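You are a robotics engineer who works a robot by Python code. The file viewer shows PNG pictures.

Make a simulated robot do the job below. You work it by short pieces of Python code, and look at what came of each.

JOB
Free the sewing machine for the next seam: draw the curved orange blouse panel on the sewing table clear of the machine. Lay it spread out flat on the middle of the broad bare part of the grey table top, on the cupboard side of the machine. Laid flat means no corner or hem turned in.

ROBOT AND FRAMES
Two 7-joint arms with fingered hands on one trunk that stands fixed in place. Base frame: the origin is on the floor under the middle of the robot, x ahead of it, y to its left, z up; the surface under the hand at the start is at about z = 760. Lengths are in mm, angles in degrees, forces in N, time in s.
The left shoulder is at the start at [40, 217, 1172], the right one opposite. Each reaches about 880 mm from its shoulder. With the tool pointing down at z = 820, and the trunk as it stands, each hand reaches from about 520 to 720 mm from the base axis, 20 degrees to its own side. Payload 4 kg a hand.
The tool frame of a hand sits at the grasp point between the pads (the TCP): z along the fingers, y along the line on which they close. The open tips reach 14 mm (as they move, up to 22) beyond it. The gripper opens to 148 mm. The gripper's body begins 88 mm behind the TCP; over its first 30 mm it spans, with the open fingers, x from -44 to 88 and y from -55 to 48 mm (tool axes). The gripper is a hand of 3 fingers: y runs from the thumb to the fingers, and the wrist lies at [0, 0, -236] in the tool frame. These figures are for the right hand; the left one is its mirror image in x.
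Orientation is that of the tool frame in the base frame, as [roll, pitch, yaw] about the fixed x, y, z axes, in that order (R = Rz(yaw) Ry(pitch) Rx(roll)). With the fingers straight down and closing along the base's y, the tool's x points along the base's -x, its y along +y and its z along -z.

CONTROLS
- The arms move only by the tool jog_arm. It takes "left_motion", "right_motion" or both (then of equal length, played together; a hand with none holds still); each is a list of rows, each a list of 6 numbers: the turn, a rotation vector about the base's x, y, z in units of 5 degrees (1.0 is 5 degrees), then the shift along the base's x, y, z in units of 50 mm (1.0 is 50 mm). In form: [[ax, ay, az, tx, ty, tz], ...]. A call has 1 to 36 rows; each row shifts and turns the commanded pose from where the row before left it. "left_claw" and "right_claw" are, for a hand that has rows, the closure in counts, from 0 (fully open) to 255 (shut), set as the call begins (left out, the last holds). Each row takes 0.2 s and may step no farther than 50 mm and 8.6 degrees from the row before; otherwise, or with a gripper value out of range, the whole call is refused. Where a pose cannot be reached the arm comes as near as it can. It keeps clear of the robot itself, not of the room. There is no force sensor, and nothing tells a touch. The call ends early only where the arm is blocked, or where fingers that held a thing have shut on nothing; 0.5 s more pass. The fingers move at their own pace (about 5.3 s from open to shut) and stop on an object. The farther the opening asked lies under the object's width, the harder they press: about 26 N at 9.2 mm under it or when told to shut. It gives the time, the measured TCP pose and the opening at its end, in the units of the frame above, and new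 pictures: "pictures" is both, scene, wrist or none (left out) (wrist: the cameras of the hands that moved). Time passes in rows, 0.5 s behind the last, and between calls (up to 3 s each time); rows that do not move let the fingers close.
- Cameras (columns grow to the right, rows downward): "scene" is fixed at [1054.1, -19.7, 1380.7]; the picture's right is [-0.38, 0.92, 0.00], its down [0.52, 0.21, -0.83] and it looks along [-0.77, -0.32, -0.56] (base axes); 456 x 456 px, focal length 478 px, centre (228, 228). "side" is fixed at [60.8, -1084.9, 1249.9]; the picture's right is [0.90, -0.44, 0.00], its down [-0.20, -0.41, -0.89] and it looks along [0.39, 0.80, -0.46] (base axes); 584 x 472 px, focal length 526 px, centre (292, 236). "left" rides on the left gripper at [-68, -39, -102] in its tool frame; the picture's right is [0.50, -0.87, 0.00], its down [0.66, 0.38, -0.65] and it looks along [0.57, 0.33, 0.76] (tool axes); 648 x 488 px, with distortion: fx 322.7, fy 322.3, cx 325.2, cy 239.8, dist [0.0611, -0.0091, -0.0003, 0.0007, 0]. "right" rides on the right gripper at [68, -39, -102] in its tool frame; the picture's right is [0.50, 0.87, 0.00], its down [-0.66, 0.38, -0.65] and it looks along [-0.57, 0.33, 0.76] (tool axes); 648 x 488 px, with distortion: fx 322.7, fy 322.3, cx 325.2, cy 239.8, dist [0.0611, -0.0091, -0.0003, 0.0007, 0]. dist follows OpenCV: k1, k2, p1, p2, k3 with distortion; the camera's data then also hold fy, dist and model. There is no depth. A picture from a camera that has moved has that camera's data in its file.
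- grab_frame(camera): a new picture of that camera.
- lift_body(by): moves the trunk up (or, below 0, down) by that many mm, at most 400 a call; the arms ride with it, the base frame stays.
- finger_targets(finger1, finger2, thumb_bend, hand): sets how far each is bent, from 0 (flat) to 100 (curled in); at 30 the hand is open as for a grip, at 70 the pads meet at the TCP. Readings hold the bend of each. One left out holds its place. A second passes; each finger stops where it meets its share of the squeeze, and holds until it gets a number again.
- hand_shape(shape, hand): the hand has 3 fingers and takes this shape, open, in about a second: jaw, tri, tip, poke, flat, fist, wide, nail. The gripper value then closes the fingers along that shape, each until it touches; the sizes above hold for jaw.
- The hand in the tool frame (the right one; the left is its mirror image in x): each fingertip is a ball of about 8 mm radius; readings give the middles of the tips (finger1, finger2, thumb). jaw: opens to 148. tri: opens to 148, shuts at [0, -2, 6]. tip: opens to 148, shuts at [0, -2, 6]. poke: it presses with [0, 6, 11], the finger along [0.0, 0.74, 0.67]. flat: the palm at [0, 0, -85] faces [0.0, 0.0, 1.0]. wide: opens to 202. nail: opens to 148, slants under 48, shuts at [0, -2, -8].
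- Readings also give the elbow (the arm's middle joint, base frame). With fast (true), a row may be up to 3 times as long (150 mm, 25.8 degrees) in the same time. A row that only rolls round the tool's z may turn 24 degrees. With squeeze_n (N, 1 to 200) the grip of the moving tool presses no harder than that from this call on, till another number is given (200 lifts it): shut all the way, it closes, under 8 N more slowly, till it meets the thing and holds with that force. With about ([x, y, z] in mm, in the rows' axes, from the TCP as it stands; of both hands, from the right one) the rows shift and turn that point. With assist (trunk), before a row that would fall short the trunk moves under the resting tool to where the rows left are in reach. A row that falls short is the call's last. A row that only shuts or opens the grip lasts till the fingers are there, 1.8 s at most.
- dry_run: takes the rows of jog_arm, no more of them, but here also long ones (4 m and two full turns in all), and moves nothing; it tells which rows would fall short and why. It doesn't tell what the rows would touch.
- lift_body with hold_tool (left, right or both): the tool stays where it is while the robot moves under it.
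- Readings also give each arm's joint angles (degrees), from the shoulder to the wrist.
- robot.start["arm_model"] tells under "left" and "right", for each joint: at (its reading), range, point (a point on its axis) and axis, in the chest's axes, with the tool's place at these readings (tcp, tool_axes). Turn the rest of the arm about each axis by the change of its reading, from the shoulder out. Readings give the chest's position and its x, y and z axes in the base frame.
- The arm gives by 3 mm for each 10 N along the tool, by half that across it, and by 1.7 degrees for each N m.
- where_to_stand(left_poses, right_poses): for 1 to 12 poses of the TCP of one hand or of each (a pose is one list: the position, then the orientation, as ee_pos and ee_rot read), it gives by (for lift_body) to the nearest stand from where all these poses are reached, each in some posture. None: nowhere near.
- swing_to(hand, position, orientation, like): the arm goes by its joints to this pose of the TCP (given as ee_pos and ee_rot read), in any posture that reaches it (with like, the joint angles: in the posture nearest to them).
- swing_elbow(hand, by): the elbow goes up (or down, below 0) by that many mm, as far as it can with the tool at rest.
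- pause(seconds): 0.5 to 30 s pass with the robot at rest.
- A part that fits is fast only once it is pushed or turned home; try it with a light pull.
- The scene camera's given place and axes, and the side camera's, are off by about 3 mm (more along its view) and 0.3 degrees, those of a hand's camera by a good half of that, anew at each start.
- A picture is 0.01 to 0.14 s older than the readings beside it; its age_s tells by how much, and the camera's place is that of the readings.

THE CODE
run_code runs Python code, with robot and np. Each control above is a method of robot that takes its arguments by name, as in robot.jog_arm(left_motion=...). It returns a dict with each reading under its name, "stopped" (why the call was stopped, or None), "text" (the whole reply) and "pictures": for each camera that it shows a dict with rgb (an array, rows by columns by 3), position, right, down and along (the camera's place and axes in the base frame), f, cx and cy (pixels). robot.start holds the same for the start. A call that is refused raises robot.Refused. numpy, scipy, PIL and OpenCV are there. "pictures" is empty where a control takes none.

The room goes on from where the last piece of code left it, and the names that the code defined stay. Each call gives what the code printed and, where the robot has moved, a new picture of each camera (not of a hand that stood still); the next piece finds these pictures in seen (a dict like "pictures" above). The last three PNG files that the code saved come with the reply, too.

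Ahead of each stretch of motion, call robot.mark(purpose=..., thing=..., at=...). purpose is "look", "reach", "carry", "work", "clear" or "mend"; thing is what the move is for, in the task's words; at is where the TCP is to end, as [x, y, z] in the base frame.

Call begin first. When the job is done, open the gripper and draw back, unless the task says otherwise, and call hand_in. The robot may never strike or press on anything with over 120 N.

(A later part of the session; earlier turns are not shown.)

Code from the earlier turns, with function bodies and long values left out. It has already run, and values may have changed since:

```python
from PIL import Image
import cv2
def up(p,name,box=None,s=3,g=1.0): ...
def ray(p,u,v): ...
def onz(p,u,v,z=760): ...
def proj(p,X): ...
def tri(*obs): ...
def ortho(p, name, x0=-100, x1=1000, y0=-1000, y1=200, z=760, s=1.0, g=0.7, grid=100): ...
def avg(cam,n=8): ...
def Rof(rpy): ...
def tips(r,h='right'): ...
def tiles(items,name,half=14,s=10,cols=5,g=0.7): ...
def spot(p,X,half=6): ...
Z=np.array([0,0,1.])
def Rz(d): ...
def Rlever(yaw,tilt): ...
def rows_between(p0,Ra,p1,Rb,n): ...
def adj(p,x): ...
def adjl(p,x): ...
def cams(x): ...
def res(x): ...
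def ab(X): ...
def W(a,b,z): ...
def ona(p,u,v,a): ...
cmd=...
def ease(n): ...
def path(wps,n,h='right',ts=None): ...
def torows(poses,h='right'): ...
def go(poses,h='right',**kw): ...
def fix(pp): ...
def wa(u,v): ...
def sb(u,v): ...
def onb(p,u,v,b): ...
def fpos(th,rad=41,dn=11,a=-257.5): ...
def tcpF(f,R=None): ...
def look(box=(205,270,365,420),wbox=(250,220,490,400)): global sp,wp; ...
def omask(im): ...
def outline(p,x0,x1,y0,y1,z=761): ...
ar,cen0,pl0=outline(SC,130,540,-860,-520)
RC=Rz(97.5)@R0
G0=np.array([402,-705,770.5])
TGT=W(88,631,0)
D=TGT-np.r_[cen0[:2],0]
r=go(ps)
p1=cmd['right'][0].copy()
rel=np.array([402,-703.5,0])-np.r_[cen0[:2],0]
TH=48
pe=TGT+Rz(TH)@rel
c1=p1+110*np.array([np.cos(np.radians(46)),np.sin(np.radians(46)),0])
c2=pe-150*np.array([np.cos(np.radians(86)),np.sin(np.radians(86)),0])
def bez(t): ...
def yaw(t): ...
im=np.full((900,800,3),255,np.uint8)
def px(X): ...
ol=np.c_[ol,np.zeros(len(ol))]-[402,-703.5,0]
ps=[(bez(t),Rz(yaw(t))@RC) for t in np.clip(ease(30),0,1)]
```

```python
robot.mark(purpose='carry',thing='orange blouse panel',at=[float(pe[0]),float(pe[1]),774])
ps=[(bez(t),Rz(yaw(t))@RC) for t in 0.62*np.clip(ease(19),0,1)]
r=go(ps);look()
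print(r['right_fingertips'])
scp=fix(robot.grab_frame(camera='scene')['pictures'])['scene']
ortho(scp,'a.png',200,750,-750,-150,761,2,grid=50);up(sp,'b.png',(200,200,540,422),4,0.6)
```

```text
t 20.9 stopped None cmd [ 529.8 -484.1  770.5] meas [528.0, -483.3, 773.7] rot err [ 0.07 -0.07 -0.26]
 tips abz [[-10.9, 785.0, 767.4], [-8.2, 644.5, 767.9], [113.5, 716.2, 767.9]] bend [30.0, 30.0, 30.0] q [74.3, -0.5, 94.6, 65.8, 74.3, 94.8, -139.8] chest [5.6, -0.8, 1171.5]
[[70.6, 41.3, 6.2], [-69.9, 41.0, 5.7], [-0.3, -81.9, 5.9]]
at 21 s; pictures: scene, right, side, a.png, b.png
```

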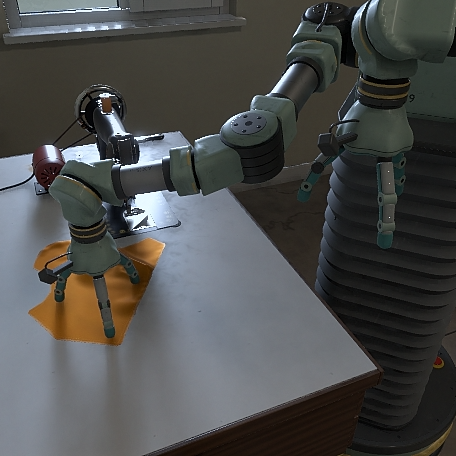

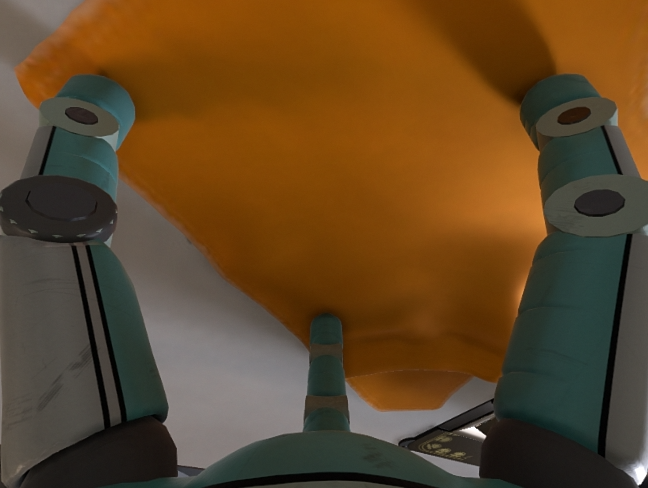

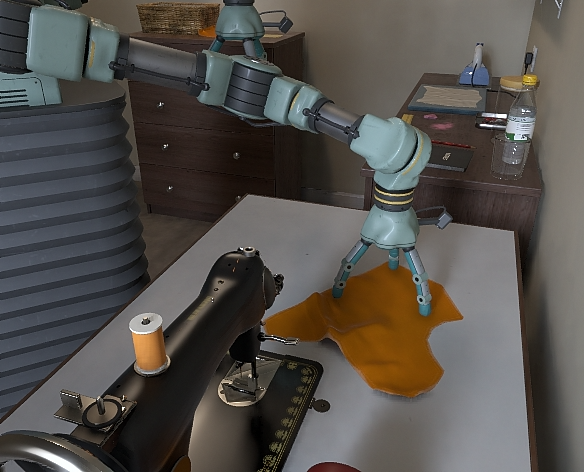

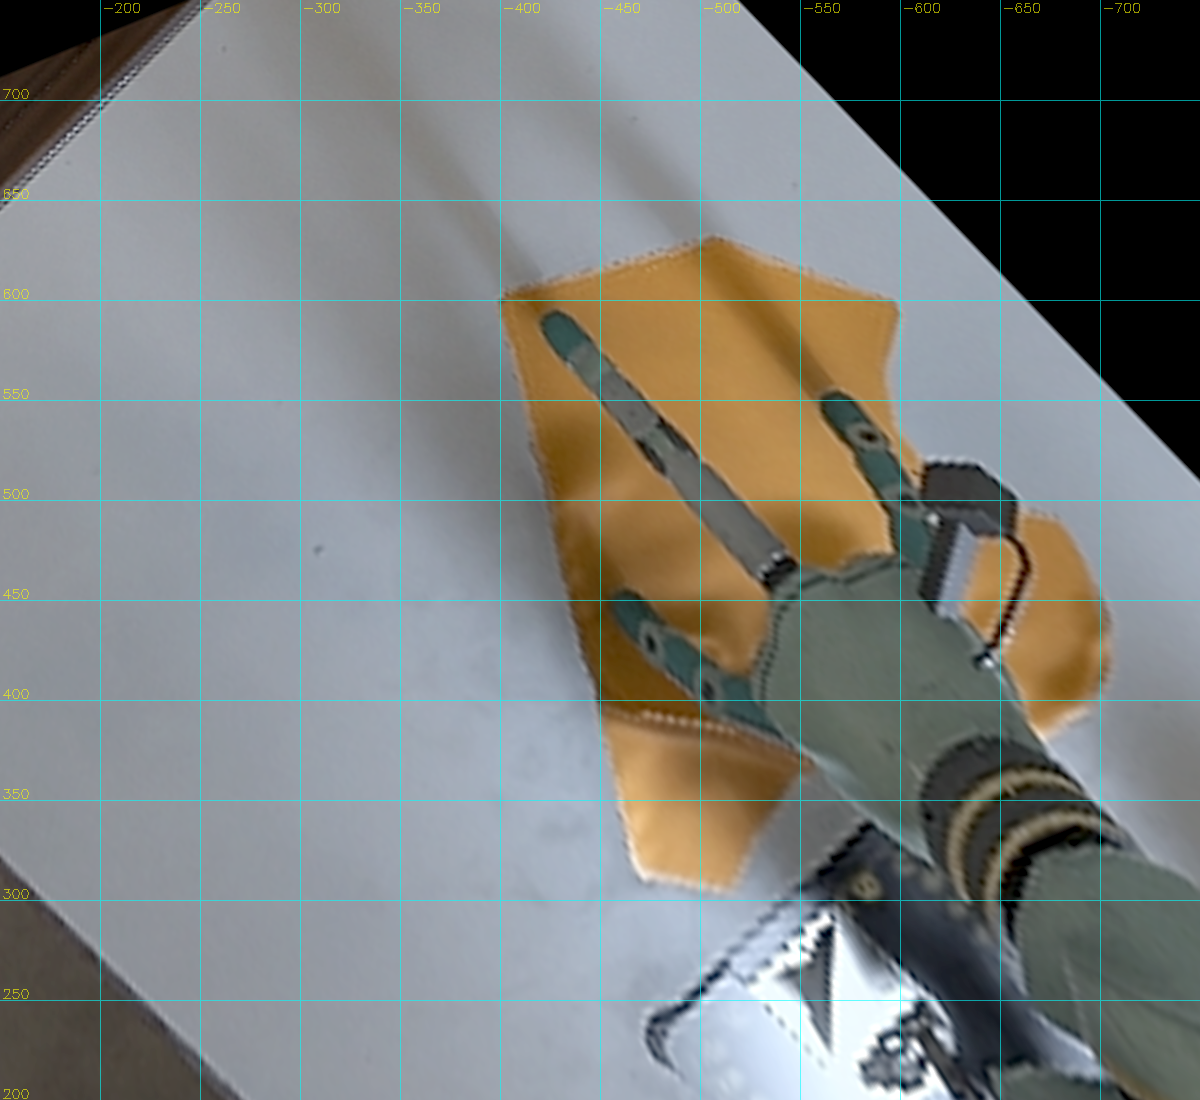

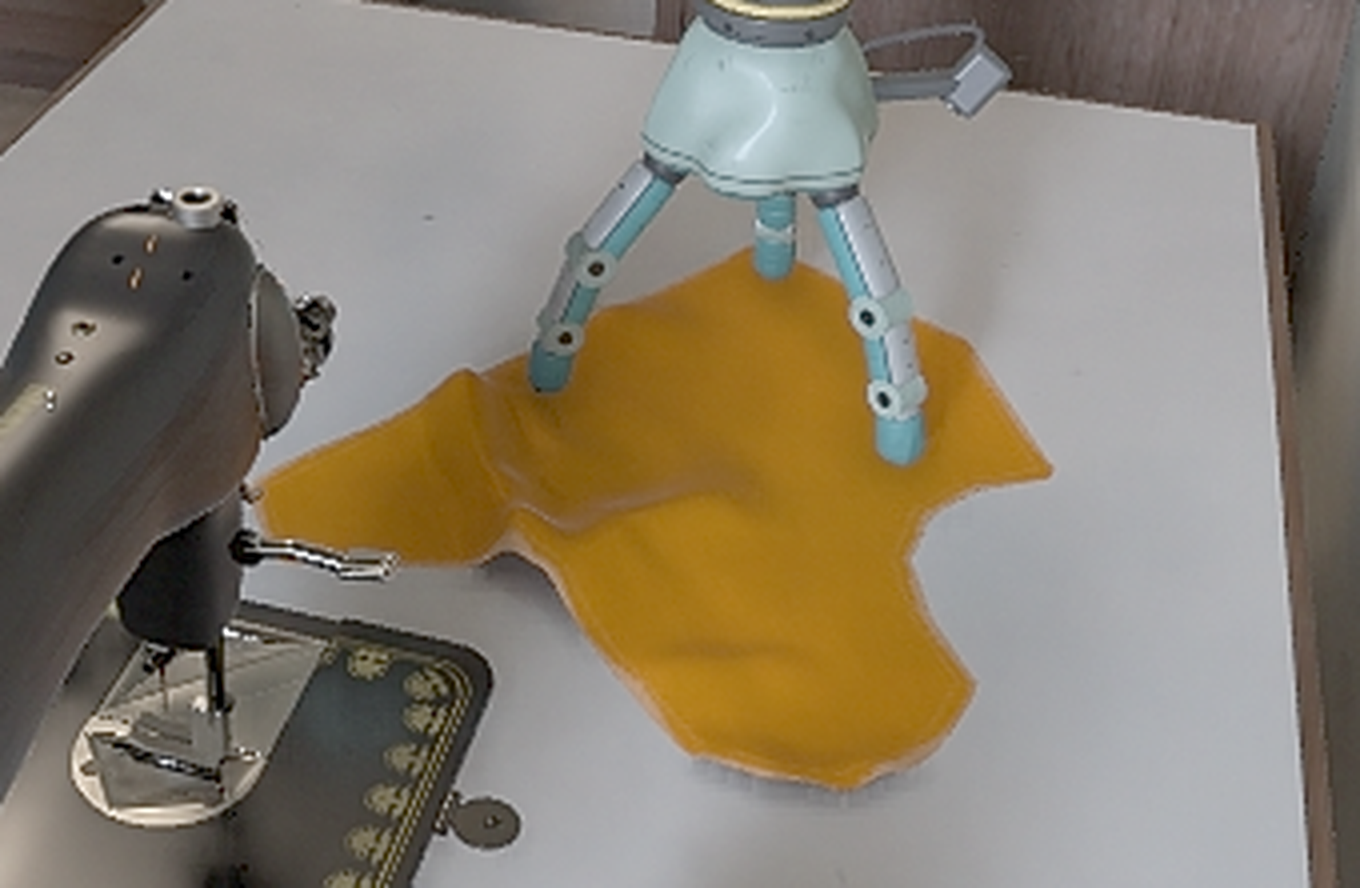

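```python
def centroid(pl):
    M=cv2.moments(np.array(pl,np.float32)[:,:2].copy());return M['m00'],np.array([M['m10']/M['m00'],M['m01']/M['m00'],0])
print([onz(sp,200+u/4,200+v/4,764).round() for u,v in[(690,750),(620,665),(560,590),(480,563),(850,790),(975,685),(908,560)]])
ar,cn=centroid([(602,-401),(632,-508),(597,-599),(560,-592),(530,-600),(497,-645),(490,-679),(440,-705),(405,-703),(383,-668),(385,-600),(368,-555),(345,-535),(305,-515),(310,-470),(392,-450)])
print(ar,cn)
rel=cn-np.r_[r['right_ee_pos'][:2],0]
dy=5;pe=TGT-Rz(dy)@rel+[1,-1,0];pe[2]=770.5;print(pe)
ps=path([(pe,Rz(dy)@cmd['right'][1])],14)
d=robot.dry_run(right_motion=torows(ps))['text'];print(d)
if 'every row' in d:
    robot.mark(purpose='carry',thing='orange blouse panel',at=[float(pe[0]),float(pe[1]),774])
    r=go(ps);look()
    scp=fix(robot.grab_frame(camera='scene')['pictures'])['scene']
    ortho(scp,'a.png',200,750,-650,-50,761,2,grid=50);up(sp,'b.png',(240,190,460,360),6,0.6)
```

```text
[array([ 381., -667.,  764.]), array([ 383., -622.,  764.]), array([ 385., -579.,  764.]), array([ 366., -554.,  764.]), array([ 417., -704.,  764.]), array([ 484., -683.,  764.]), array([ 507., -621.,  764.])]
57695.5 [ 477.10781603 -536.34770476    0.        ]
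[ 555.4848874  -327.67759386  770.5       ]
every row is in reach
right fingertips at the last pose, as now bent (base frame): [[582.0, -404.0, 766.0], [475.0, -312.0, 766.0], [609.0, -264.0, 766.0]]
t 25.4 stopped None cmd [ 555.5 -327.7  770.5] meas [555.8, -327.2, 773.2] rot err [-0.08  0.07 -0.06]
 tips abz [[125.6, 697.8, 767.1], [115.5, 557.1, 767.6], [243.1, 618.2, 768.0]] bend [30.0, 30.0, 31.0] q [50.1, -11.7, 45.3, 75.9, 88.3, 134.6, -139.9] chest [5.6, -0.2, 1170.8]
at 26 s; pictures: scene, right, side, a.png, b.png
```

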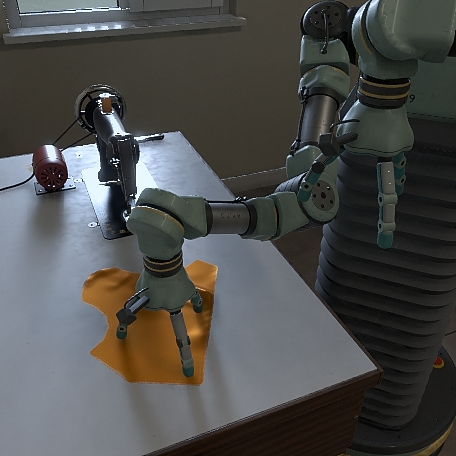

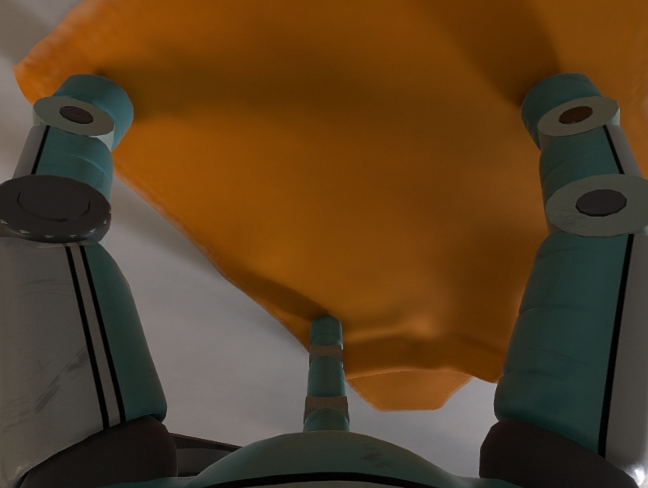

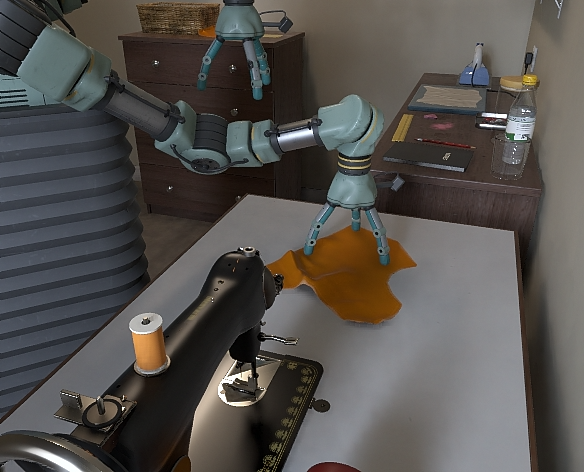

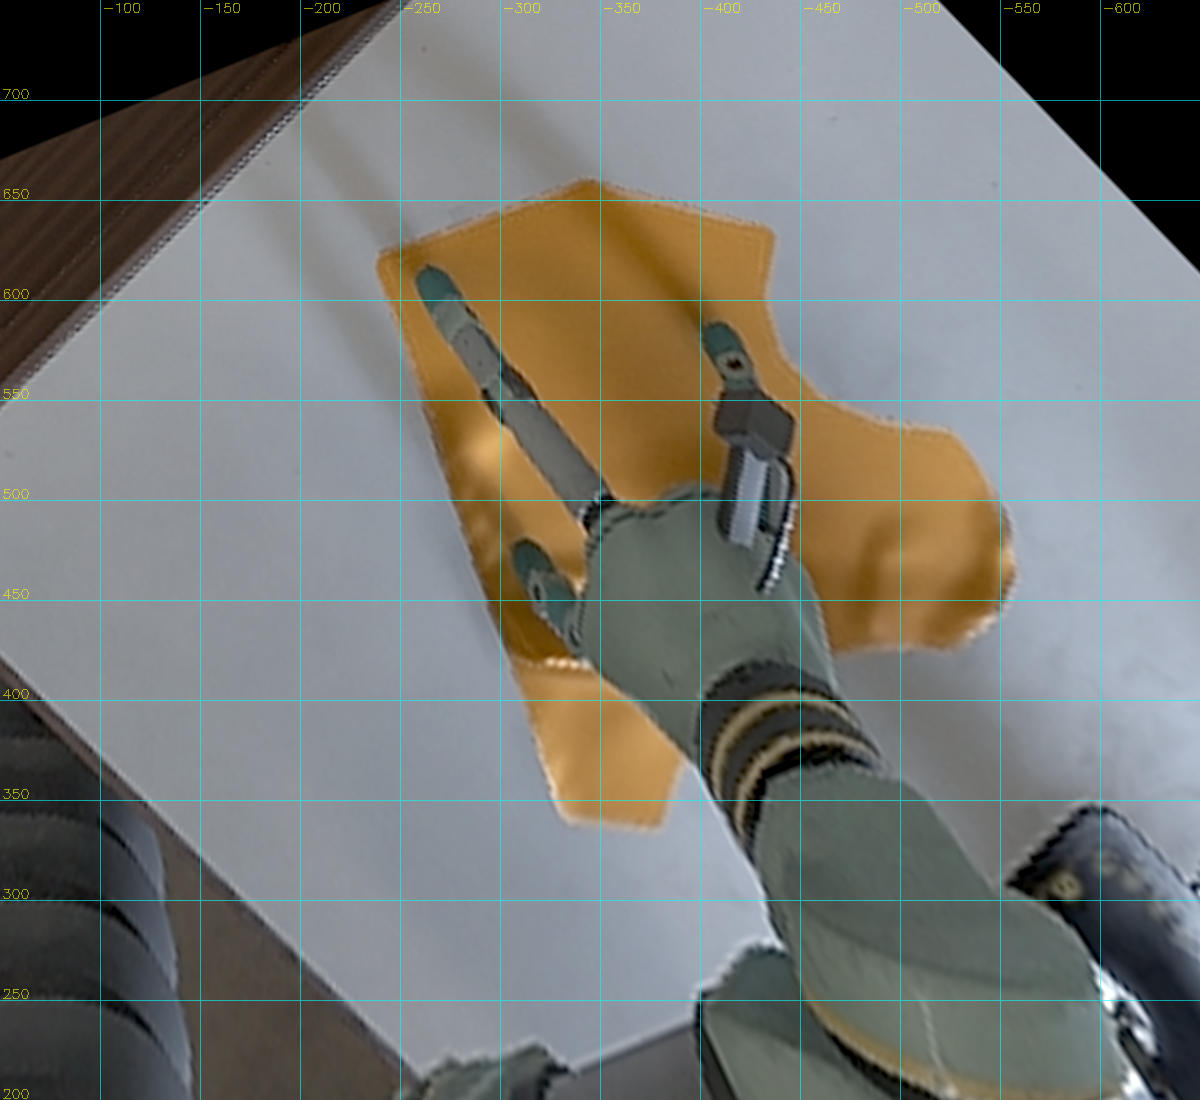

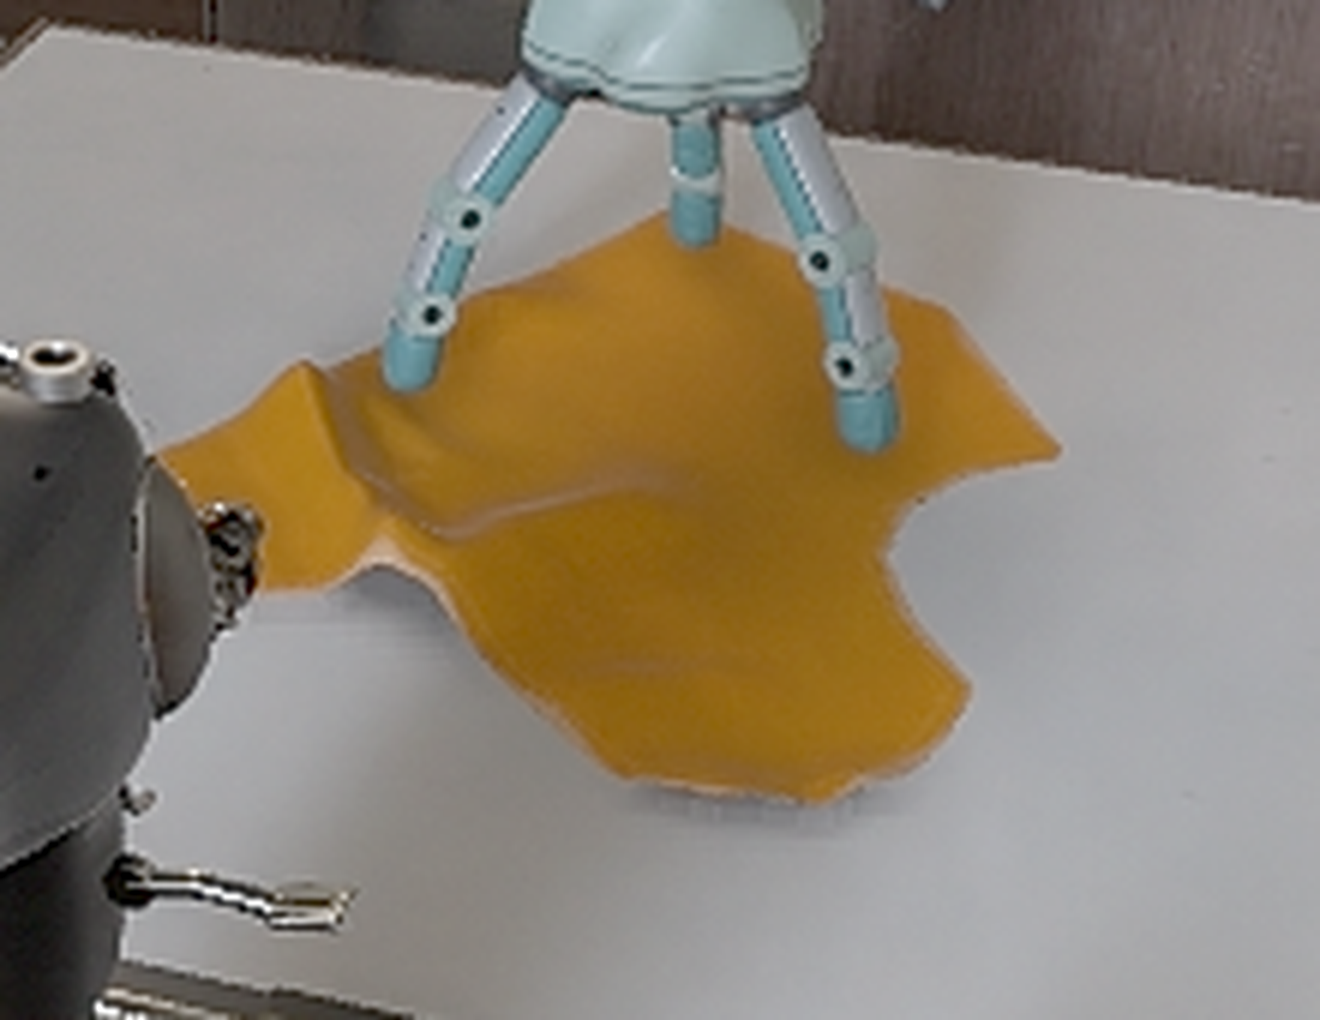

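```python
uv=proj(scp,np.array([420,-304,761.]))
print('ridge peak',tri((scp,*uv),(sp,240+303/6,190+362/6)),'neck',tri((wp,472,376),(sp,240+380/6,190+550/6)))
RS=cmd['right'][1];pc=cmd['right'][0]
H=np.array([436,-372,803.])
ps=path([(pc+[-5,-2,32],RS),((pc+H)/2*[1,1,0]+[0,0,818],RS),(H+[8,3,12],RS),(H,RS)],14)
d=robot.dry_run(right_motion=torows(ps+[(H-28*Z,RS)]))['text'];print(d)
print([q.round().tolist() for q,_ in ps]);print(r['right_elbow'])
```

```text
ridge peak (array([ 438.1, -299.9,  773.7]), [4.5, 4.5]) neck (array([ 415.5, -395.6,  767.5]), [6.4, 6.4])
every row is in reach
right fingertips at the last pose, as now bent (base frame): [[463.0, -448.0, 771.0], [355.0, -355.0, 771.0], [489.0, -308.0, 771.0]]
[[555.0, -328.0, 778.0], [554.0, -328.0, 788.0], [552.0, -329.0, 798.0], [548.0, -330.0, 805.0], [539.0, -334.0, 810.0], [524.0, -339.0, 814.0], [507.0, -346.0, 817.0], [492.0, -351.0, 818.0], [478.0, -357.0, 818.0], [464.0, -362.0, 817.0], [452.0, -366.0, 816.0], [444.0, -369.0, 815.0], [439.0, -371.0, 809.0], [436.0, -372.0, 803.0]]
[330.4, -162.8, 957.4]
at 26 s; pictures: scene, side
```

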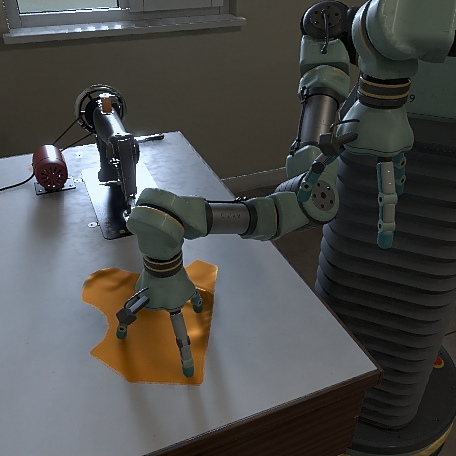

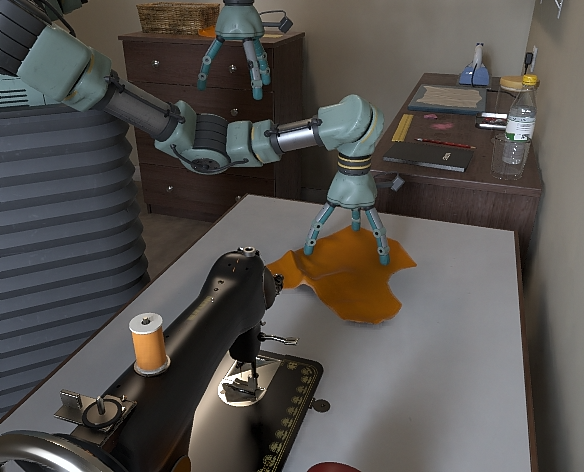

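```python
robot.mark(purpose='reach',thing='ridge in the orange blouse panel',at=[436,-372,779])
r=go(ps[:3])
r=go(ps[3:],right_claw=55);look()
print(r['right_fingertips'],r['right_width'],r['right_elbow'],tips(r).round())
scp=fix(robot.grab_frame(camera='scene')['pictures'])['scene']
ortho(scp,'c.png',200,750,-650,-50,761,2,grid=50);up(sp,'b.png',(240,190,460,360),6,0.6);up(wp,'a.png',None,2,0.6)
```

```text
t 26.8 stopped None cmd [ 552.1 -329.   798.3] meas [552.5, -327.8, 799.9] rot err [-0.    0.   -0.06]
 tips abz [[122.9, 695.9, 793.7], [112.7, 555.2, 794.2], [241.2, 616.4, 793.6]] bend [30.0, 30.0, 30.0] q [52.5, -13.5, 47.4, 79.9, 80.8, 139.4, -147.2] chest [6.3, -1.4, 1170.8]
t 28.7 stopped None cmd [ 436. -372.  803.] meas [458.9, -361.0, 818.4] rot err [ 0.08 -0.07  0.04]
 tips abz [[40.8, 638.6, 812.4], [32.5, 525.7, 812.4], [134.5, 574.1, 812.6]] bend [39.0, 39.0, 40.0] q [55.9, -20.2, 63.6, 103.2, 67.2, 138.1, -172.3] chest [5.9, -1.4, 1171.0]
[[56.5, 32.8, 5.9], [-56.7, 32.6, 5.9], [-0.7, -65.5, 5.9]] 112.3 [340.8, -115.4, 985.9] [[ 480. -423.  812.]
 [ 395. -349.  812.]
 [ 501. -311.  813.]]
at 29 s; pictures: scene, right, side, c.png, b.png, a.png
```

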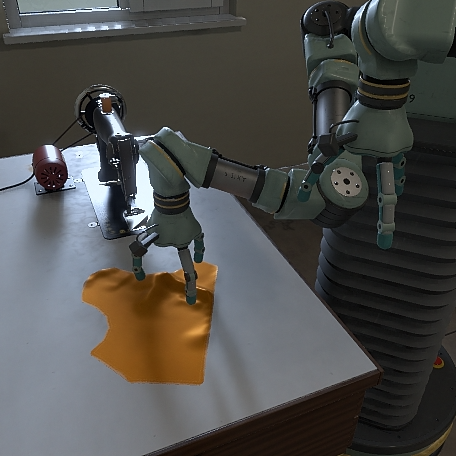

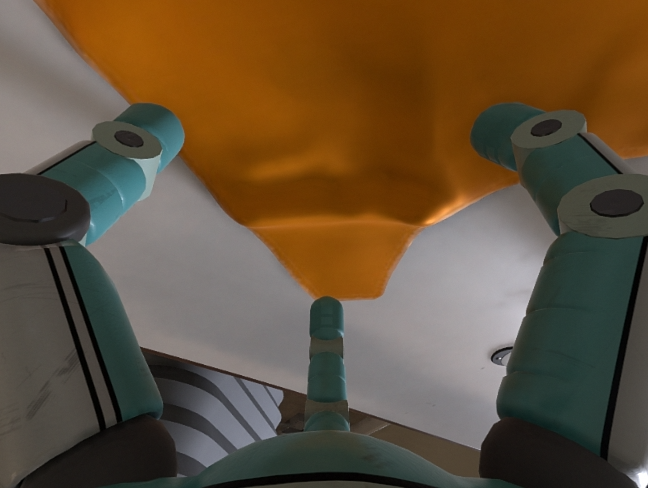

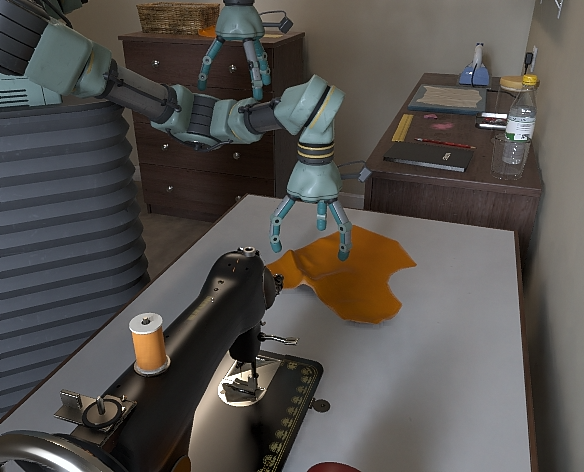

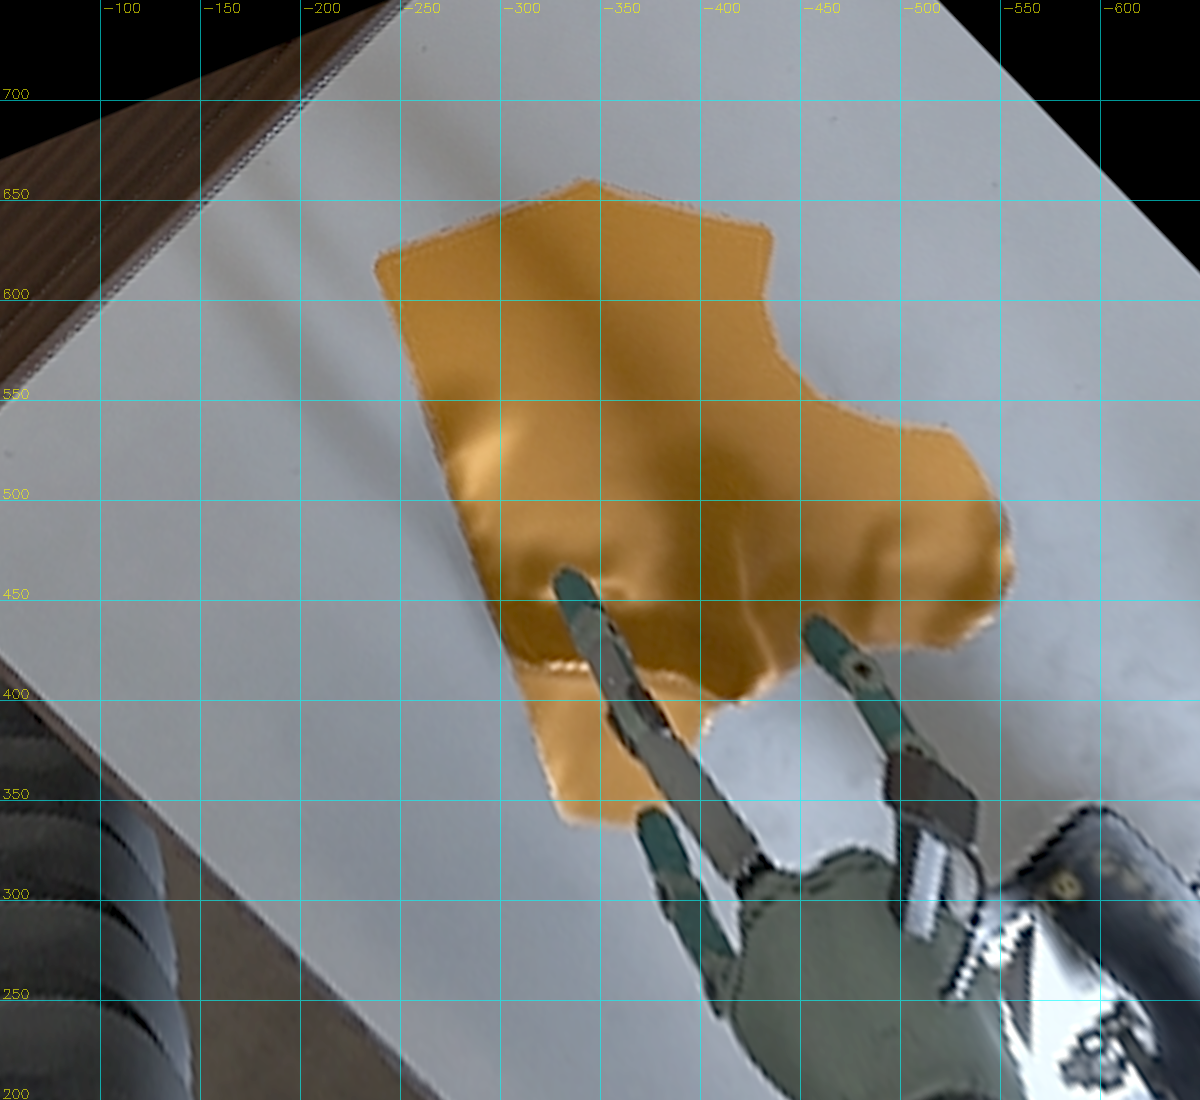

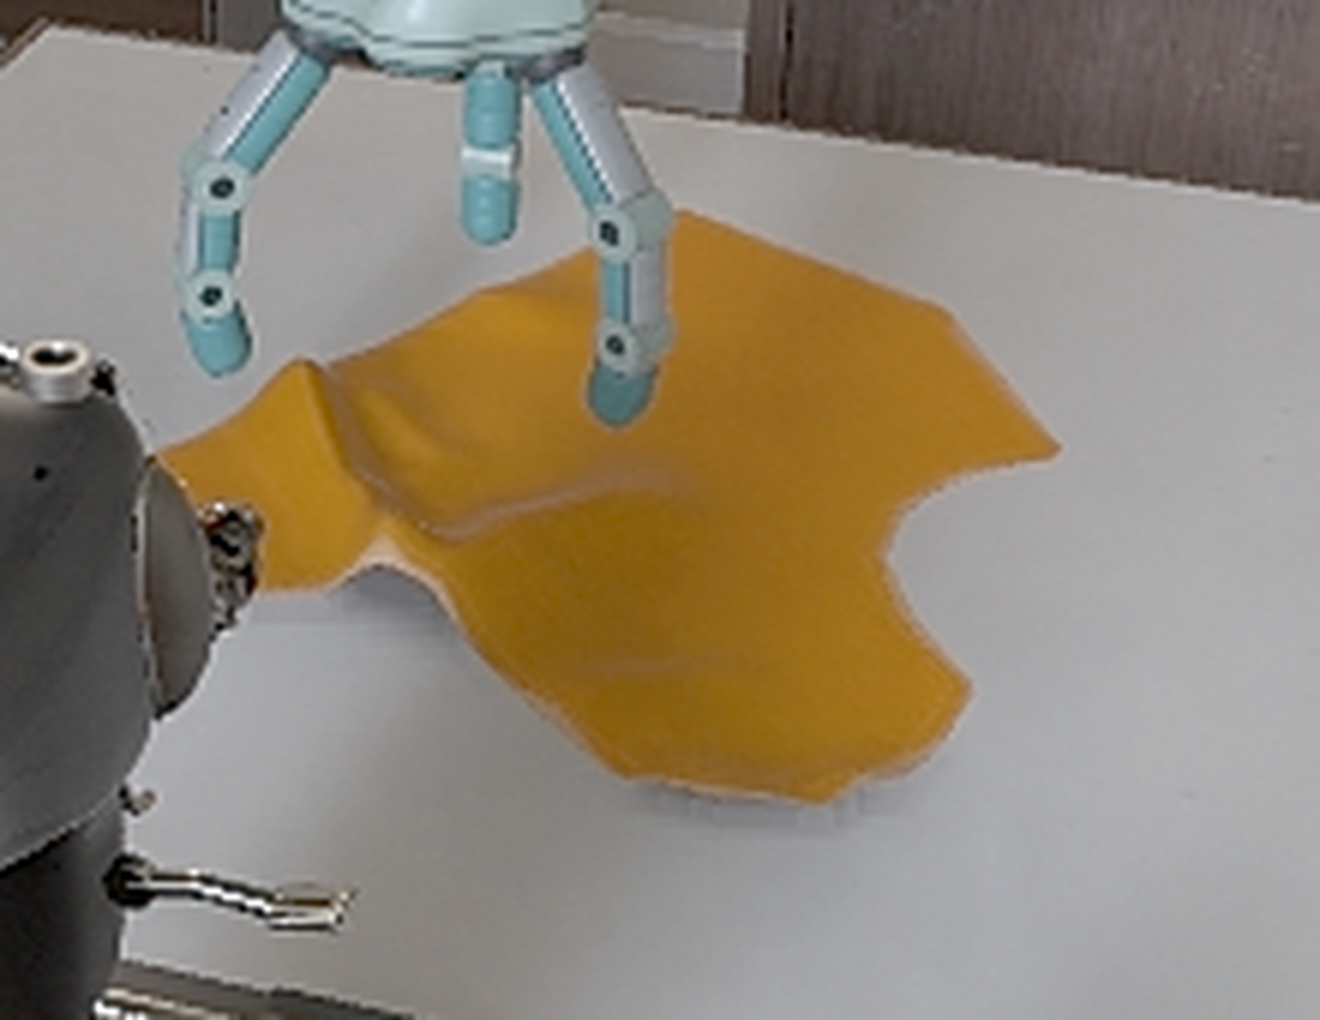

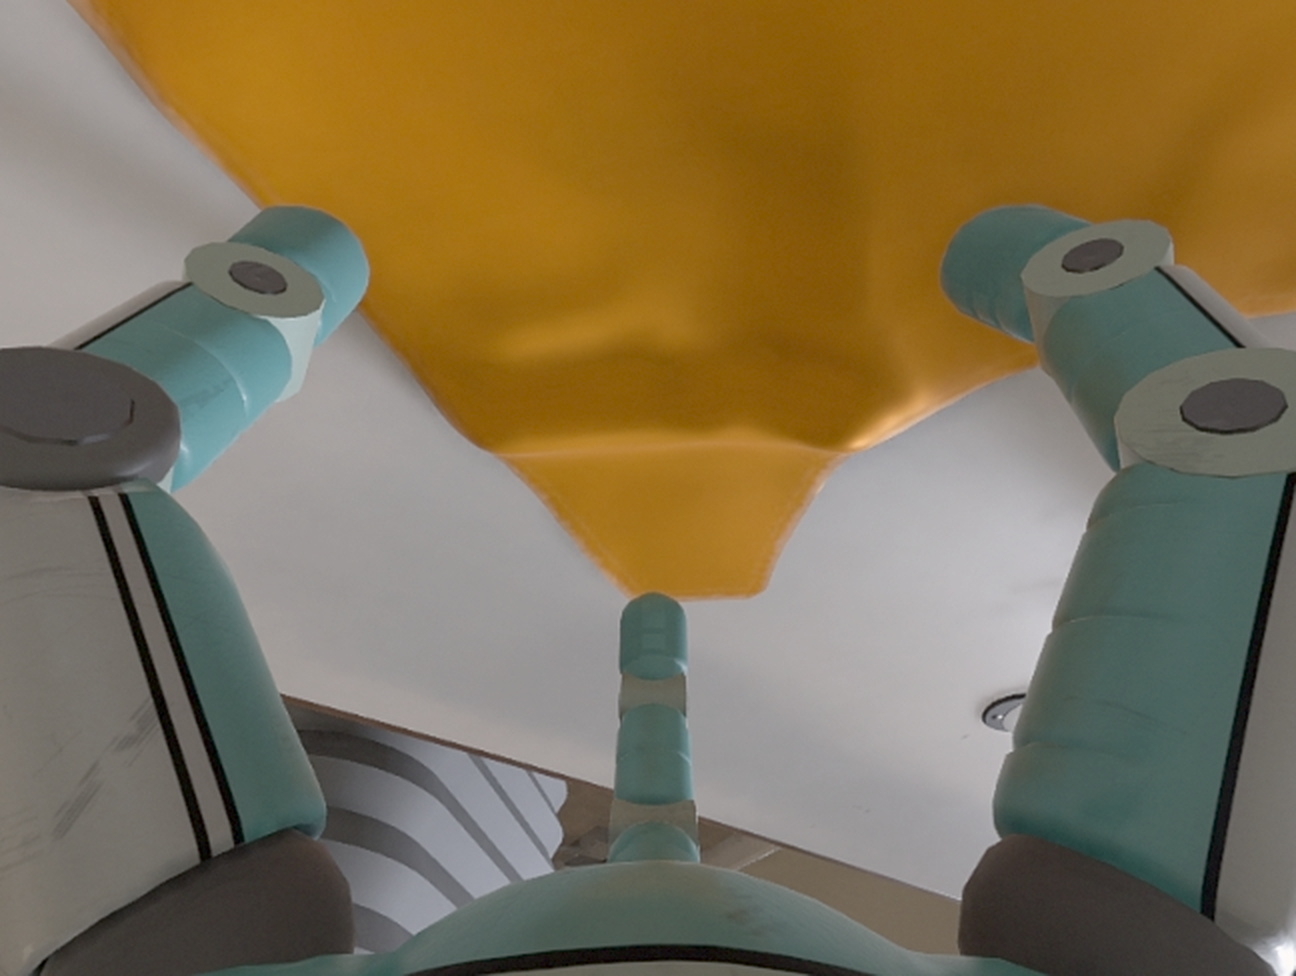

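```python
print(r['text'])
print('ridge peak',tri((wp,495/2,453/2),(sp,240+303/6,190+362/6)),'neck',tri((wp,850/2,451/2),(sp,240+380/6,190+560/6)))
print('strap corner',tri((wp,765/2,595/2),(scp,*proj(scp,np.array([337,-381,761.])))))
print('lobe',tri((sp,240+820/6,190+800/6),(scp,*proj(scp,np.array([462,-557,761.])))),tri((sp,240+625/6,190+778/6),(scp,*proj(scp,np.array([427,-525,761.])))))
print(robot.dry_run(right_motion=[[0,0,0,0,0,0]])['text'])
print(outline(scp,200,750,-650,-50)[:2])
```

```text
time: 28.7
left_ee_pos: [449.4, -62.8, 1034.8]
left_ee_rot: [179.9, -0.2, -180.0]
left_width: 147.7
left_shape: jaw
left_bend: [30.0, 30.0, 30.0]
left_fingertips: [[-70.6, 40.8, 6.2], [70.8, 40.9, 6.0], [0.0, -82.3, 6.3]]
left_joint angles: [105.1, 4.2, -91.2, 90.3, -110.3, 109.3, -39.2]
left_elbow: [394.8, 215.1, 1268.6]
right_ee_pos: [458.9, -361.0, 818.4]
right_ee_rot: [-179.9, 0.0, -40.7]
right_width: 112.3
right_shape: jaw
right_bend: [39.0, 39.0, 40.0]
right_fingertips: [[56.5, 32.8, 5.9], [-56.7, 32.6, 5.9], [-0.7, -65.5, 5.9]]
right_joint angles: [55.9, -20.2, 63.6, 103.2, 67.2, 138.1, -172.3]
right_elbow: [340.8, -115.4, 985.9]
right hand out of reach, approached as far as the arm can: row 8 (row 8: the arm would meet the robot's body; short by 6.0 mm and 0.0 degrees)
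right joints allow a turn about the tool's z of: [350.0, 0.0]
trunk travel left (down, up): [-342.0, 163.0]
chest position: [5.9, -1.4, 1171.0]
chest axes: [[1.0, 0.0, -0.0047], [0.0, 1.0, 0.0007], [0.0047, -0.0007, 1.0]]
ridge peak (array([ 436.1, -309.7,  778.2]), [2.1, 2.1]) neck (array([ 411.2, -408.8,  768.9]), [2.5, 2.5])
strap corner (array([ 343.1, -378. ,  766.2]), [0.0, 0.0])
lobe (array([ 464.5, -554.6,  763.6]), [0.1, 0.1]) (array([ 426.8, -523.7,  761.8]), [1.2, 1.2])
every row is in reach
right fingertips at the last pose, as now bent (base frame): [[480.0, -424.0, 812.0], [393.0, -350.0, 812.0], [501.0, -312.0, 812.0]]
(55677.5, array([ 514.33012438, -384.08574978,  761.        ]))
at 29 s; pictures: scene, side
```

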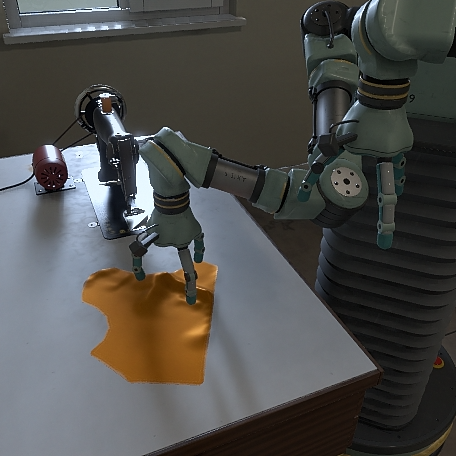

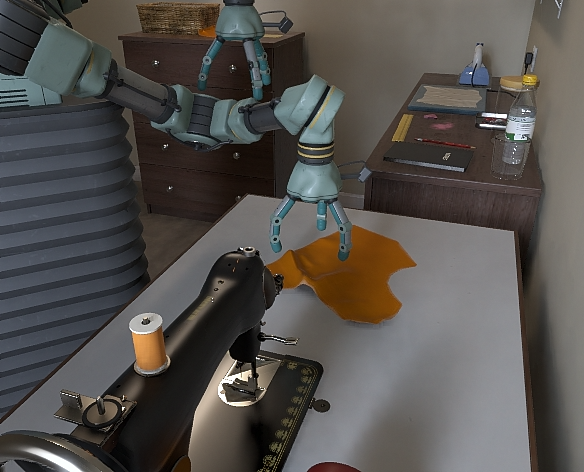

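```python
cmd['right']=(np.array([458.,-362,818]),RS)
RS2=Rz(-10)@RS
H=np.array([435,-380,771.])
ps=path([(H+[2,1,20],Rz(1)@RS2),(H,RS2)],9)
d=robot.dry_run(right_motion=torows(ps))['text'];print(d)
if 'every row' in d:
    robot.mark(purpose='reach',thing='ridge in the orange blouse panel',at=[435,-380,774])
    r=go(ps);look();print([l for l in r['text'].split('\n') if 'reach' in l or 'allow' in l])
    print(r['right_fingertips'],r['right_width'],r['right_elbow'],tips(r).round())
    up(sp,'b.png',(240,190,460,360),6,0.6);up(wp,'a.png',None,2,0.6)
```

```text
every row is in reach
right fingertips at the last pose, as now bent (base frame): [[445.0, -445.0, 765.0], [373.0, -357.0, 765.0], [486.0, -338.0, 765.0]]
t 30.9 stopped None cmd [ 435. -380.  771.] meas [434.0, -380.0, 774.7] rot err [-0.25  0.31  0.34]
 tips abz [[-0.3, 629.9, 768.5], [11.0, 514.5, 768.7], [103.4, 581.0, 768.3]] bend [38.0, 38.0, 40.0] q [48.0, -17.2, 62.2, 103.0, 75.2, 137.9, -161.6] chest [4.1, 0.4, 1171.2]
["right joints allow a turn about the tool's z of: [340.0, -10.0]"]
[[57.7, 33.2, 6.4], [-58.3, 32.8, 6.2], [-0.7, -65.5, 5.9]] 112.3 [313.8, -135.6, 943.9] [[ 445. -446.  769.]
 [ 372. -356.  769.]
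 [ 484. -338.  768.]]
at 31 s; pictures: scene, right, side, b.png, a.png
```

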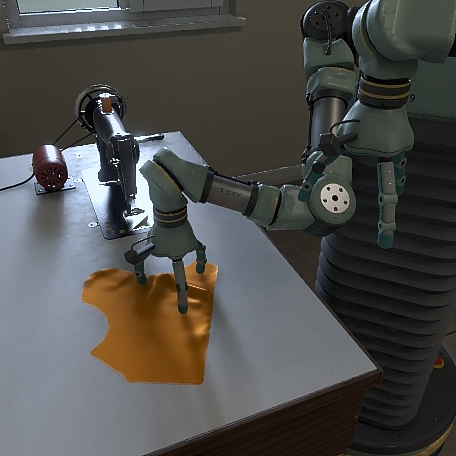

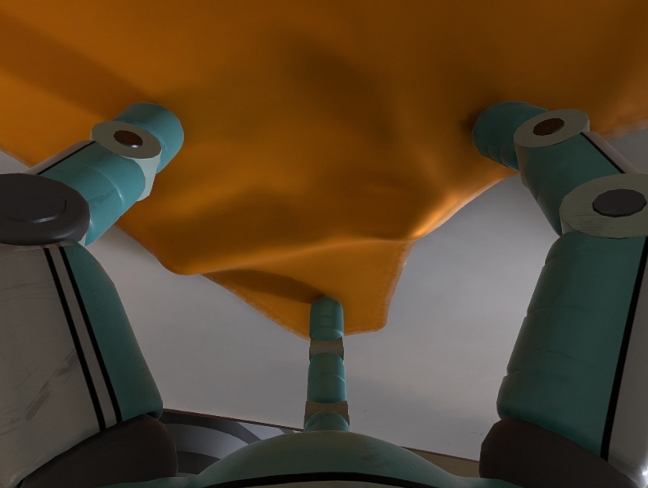

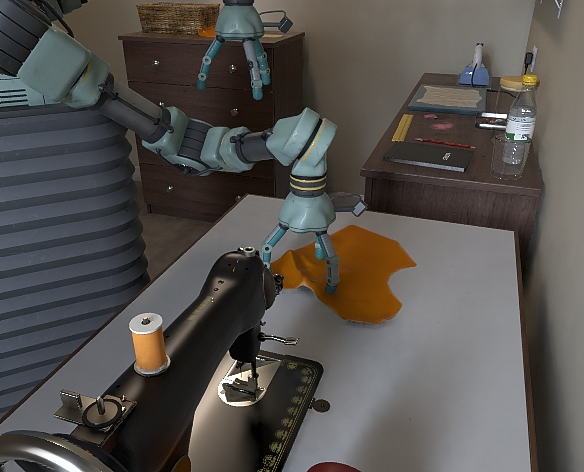

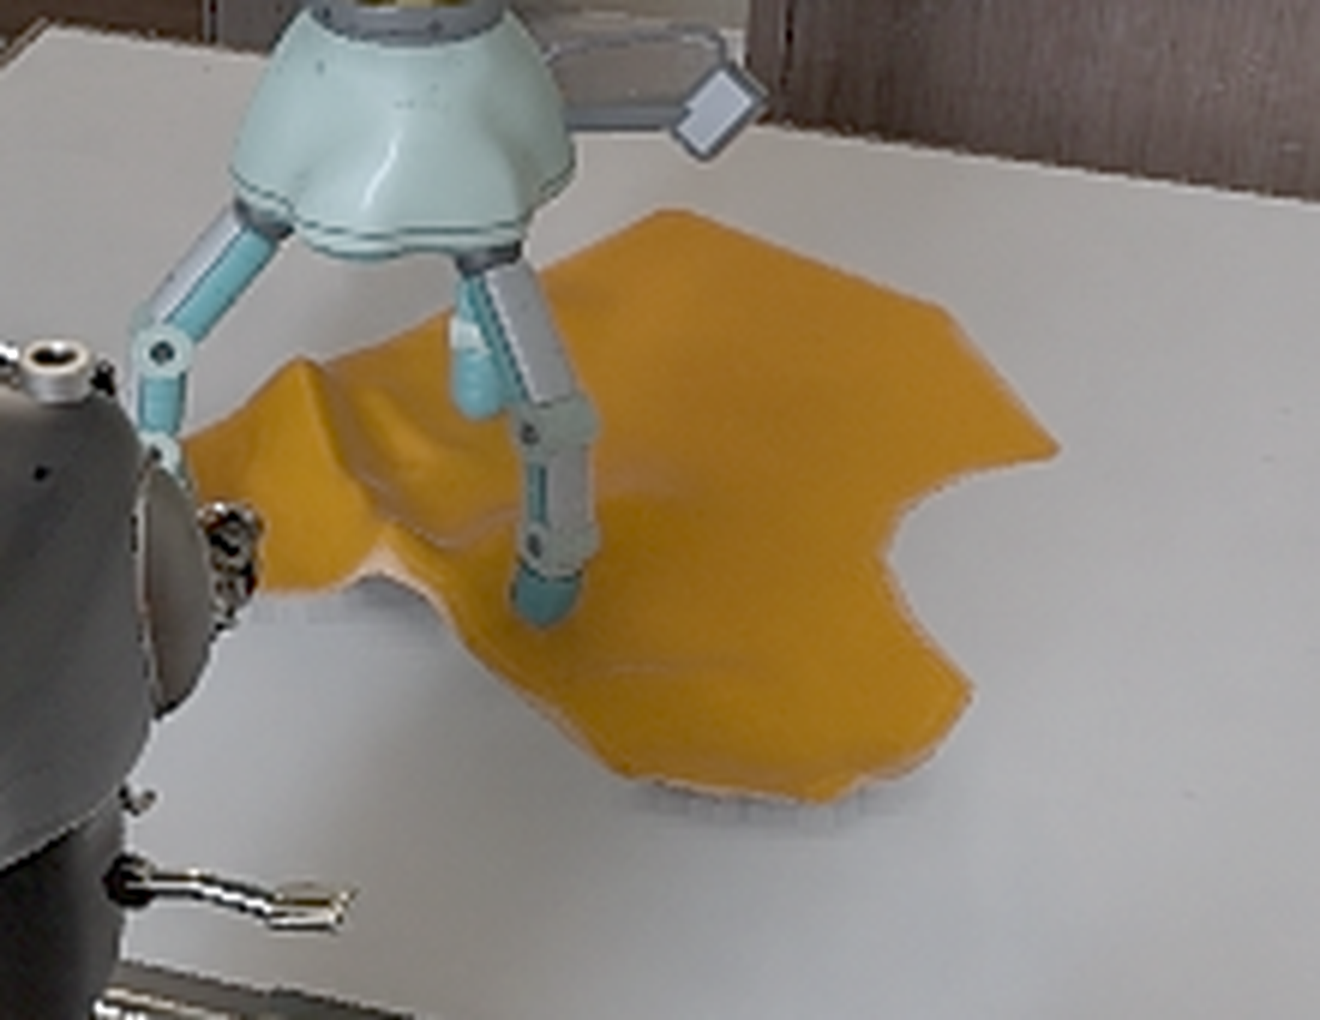

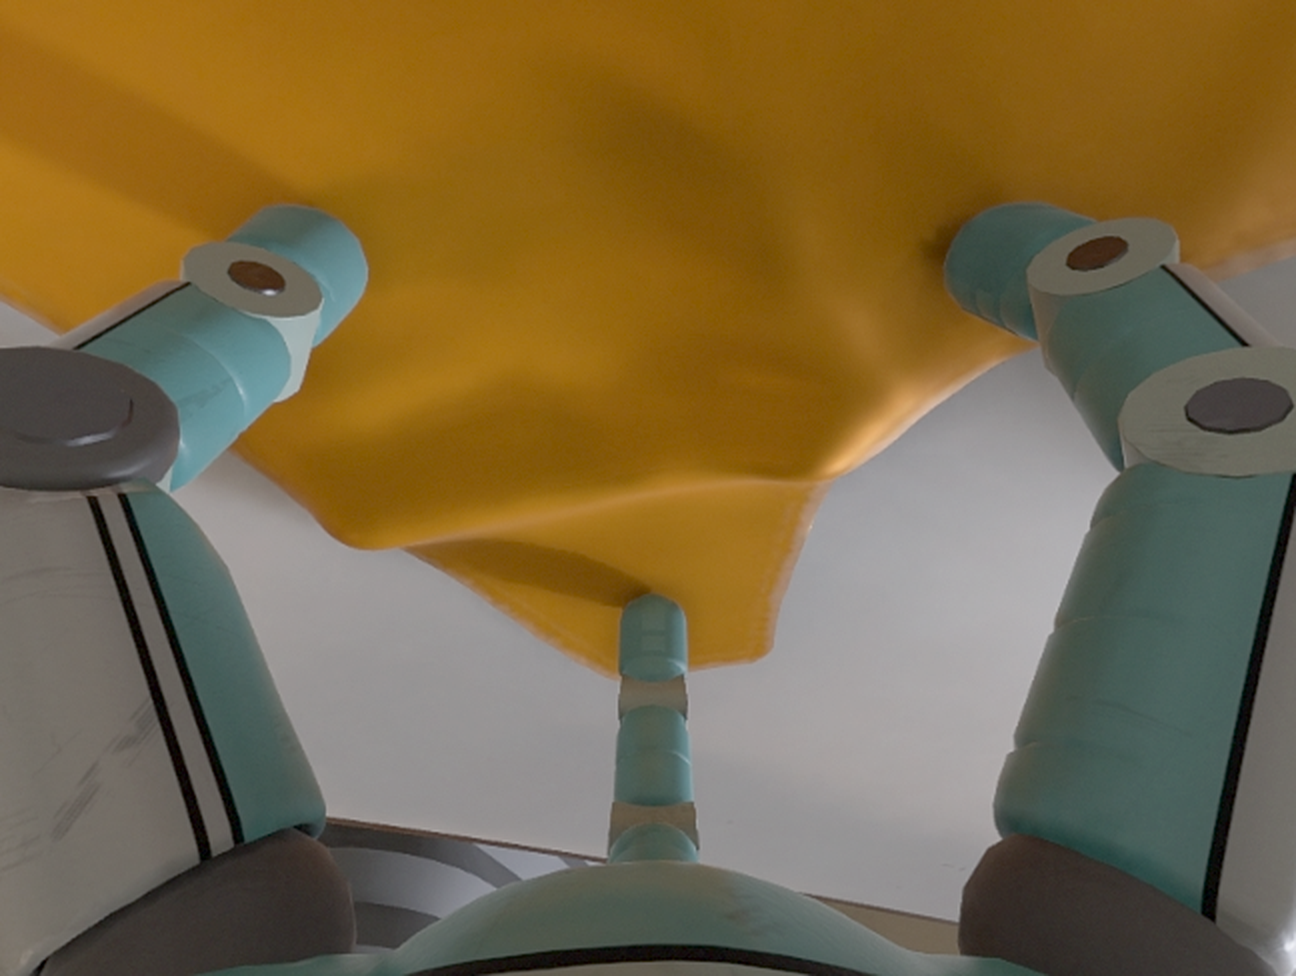

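```python
robot.mark(purpose='work',thing='ridge in the orange blouse panel',at=[432,-380,774])
ps=path([(H+[-3,0,0.5],RS2)],4)
r=go(ps,right_claw=26);look()
print(r['right_fingertips'],r['right_width'],r['right_elbow'],tips(r).round())
scp=fix(robot.grab_frame(camera='scene')['pictures'])['scene']
ortho(scp,'c.png',200,750,-650,-50,761,2,grid=50)
up(sp,'b.png',(240,190,460,360),6,0.6);up(wp,'a.png',None,2,0.6)
```

```text
t 32.7 stopped None cmd [ 432.  -380.   771.5] meas [432.6, -379.8, 775.9] rot err [-0.51  0.62  0.24]
 tips abz [[9.5, 612.5, 768.8], [15.9, 529.4, 769.3], [89.1, 579.1, 768.2]] bend [48.0, 47.0, 44.0] q [48.3, -17.4, 62.5, 103.5, 74.5, 137.9, -162.2] chest [3.8, 0.6, 1171.1]
[[40.5, 24.0, 7.4], [-42.8, 25.6, 7.0], [-0.3, -52.1, 7.0]] 88.1 [316.9, -134.6, 943.3] [[ 440. -426.  769.]
 [ 386. -363.  769.]
 [ 473. -346.  768.]]
at 34 s; pictures: scene, right, side, c.png, b.png, a.png
```

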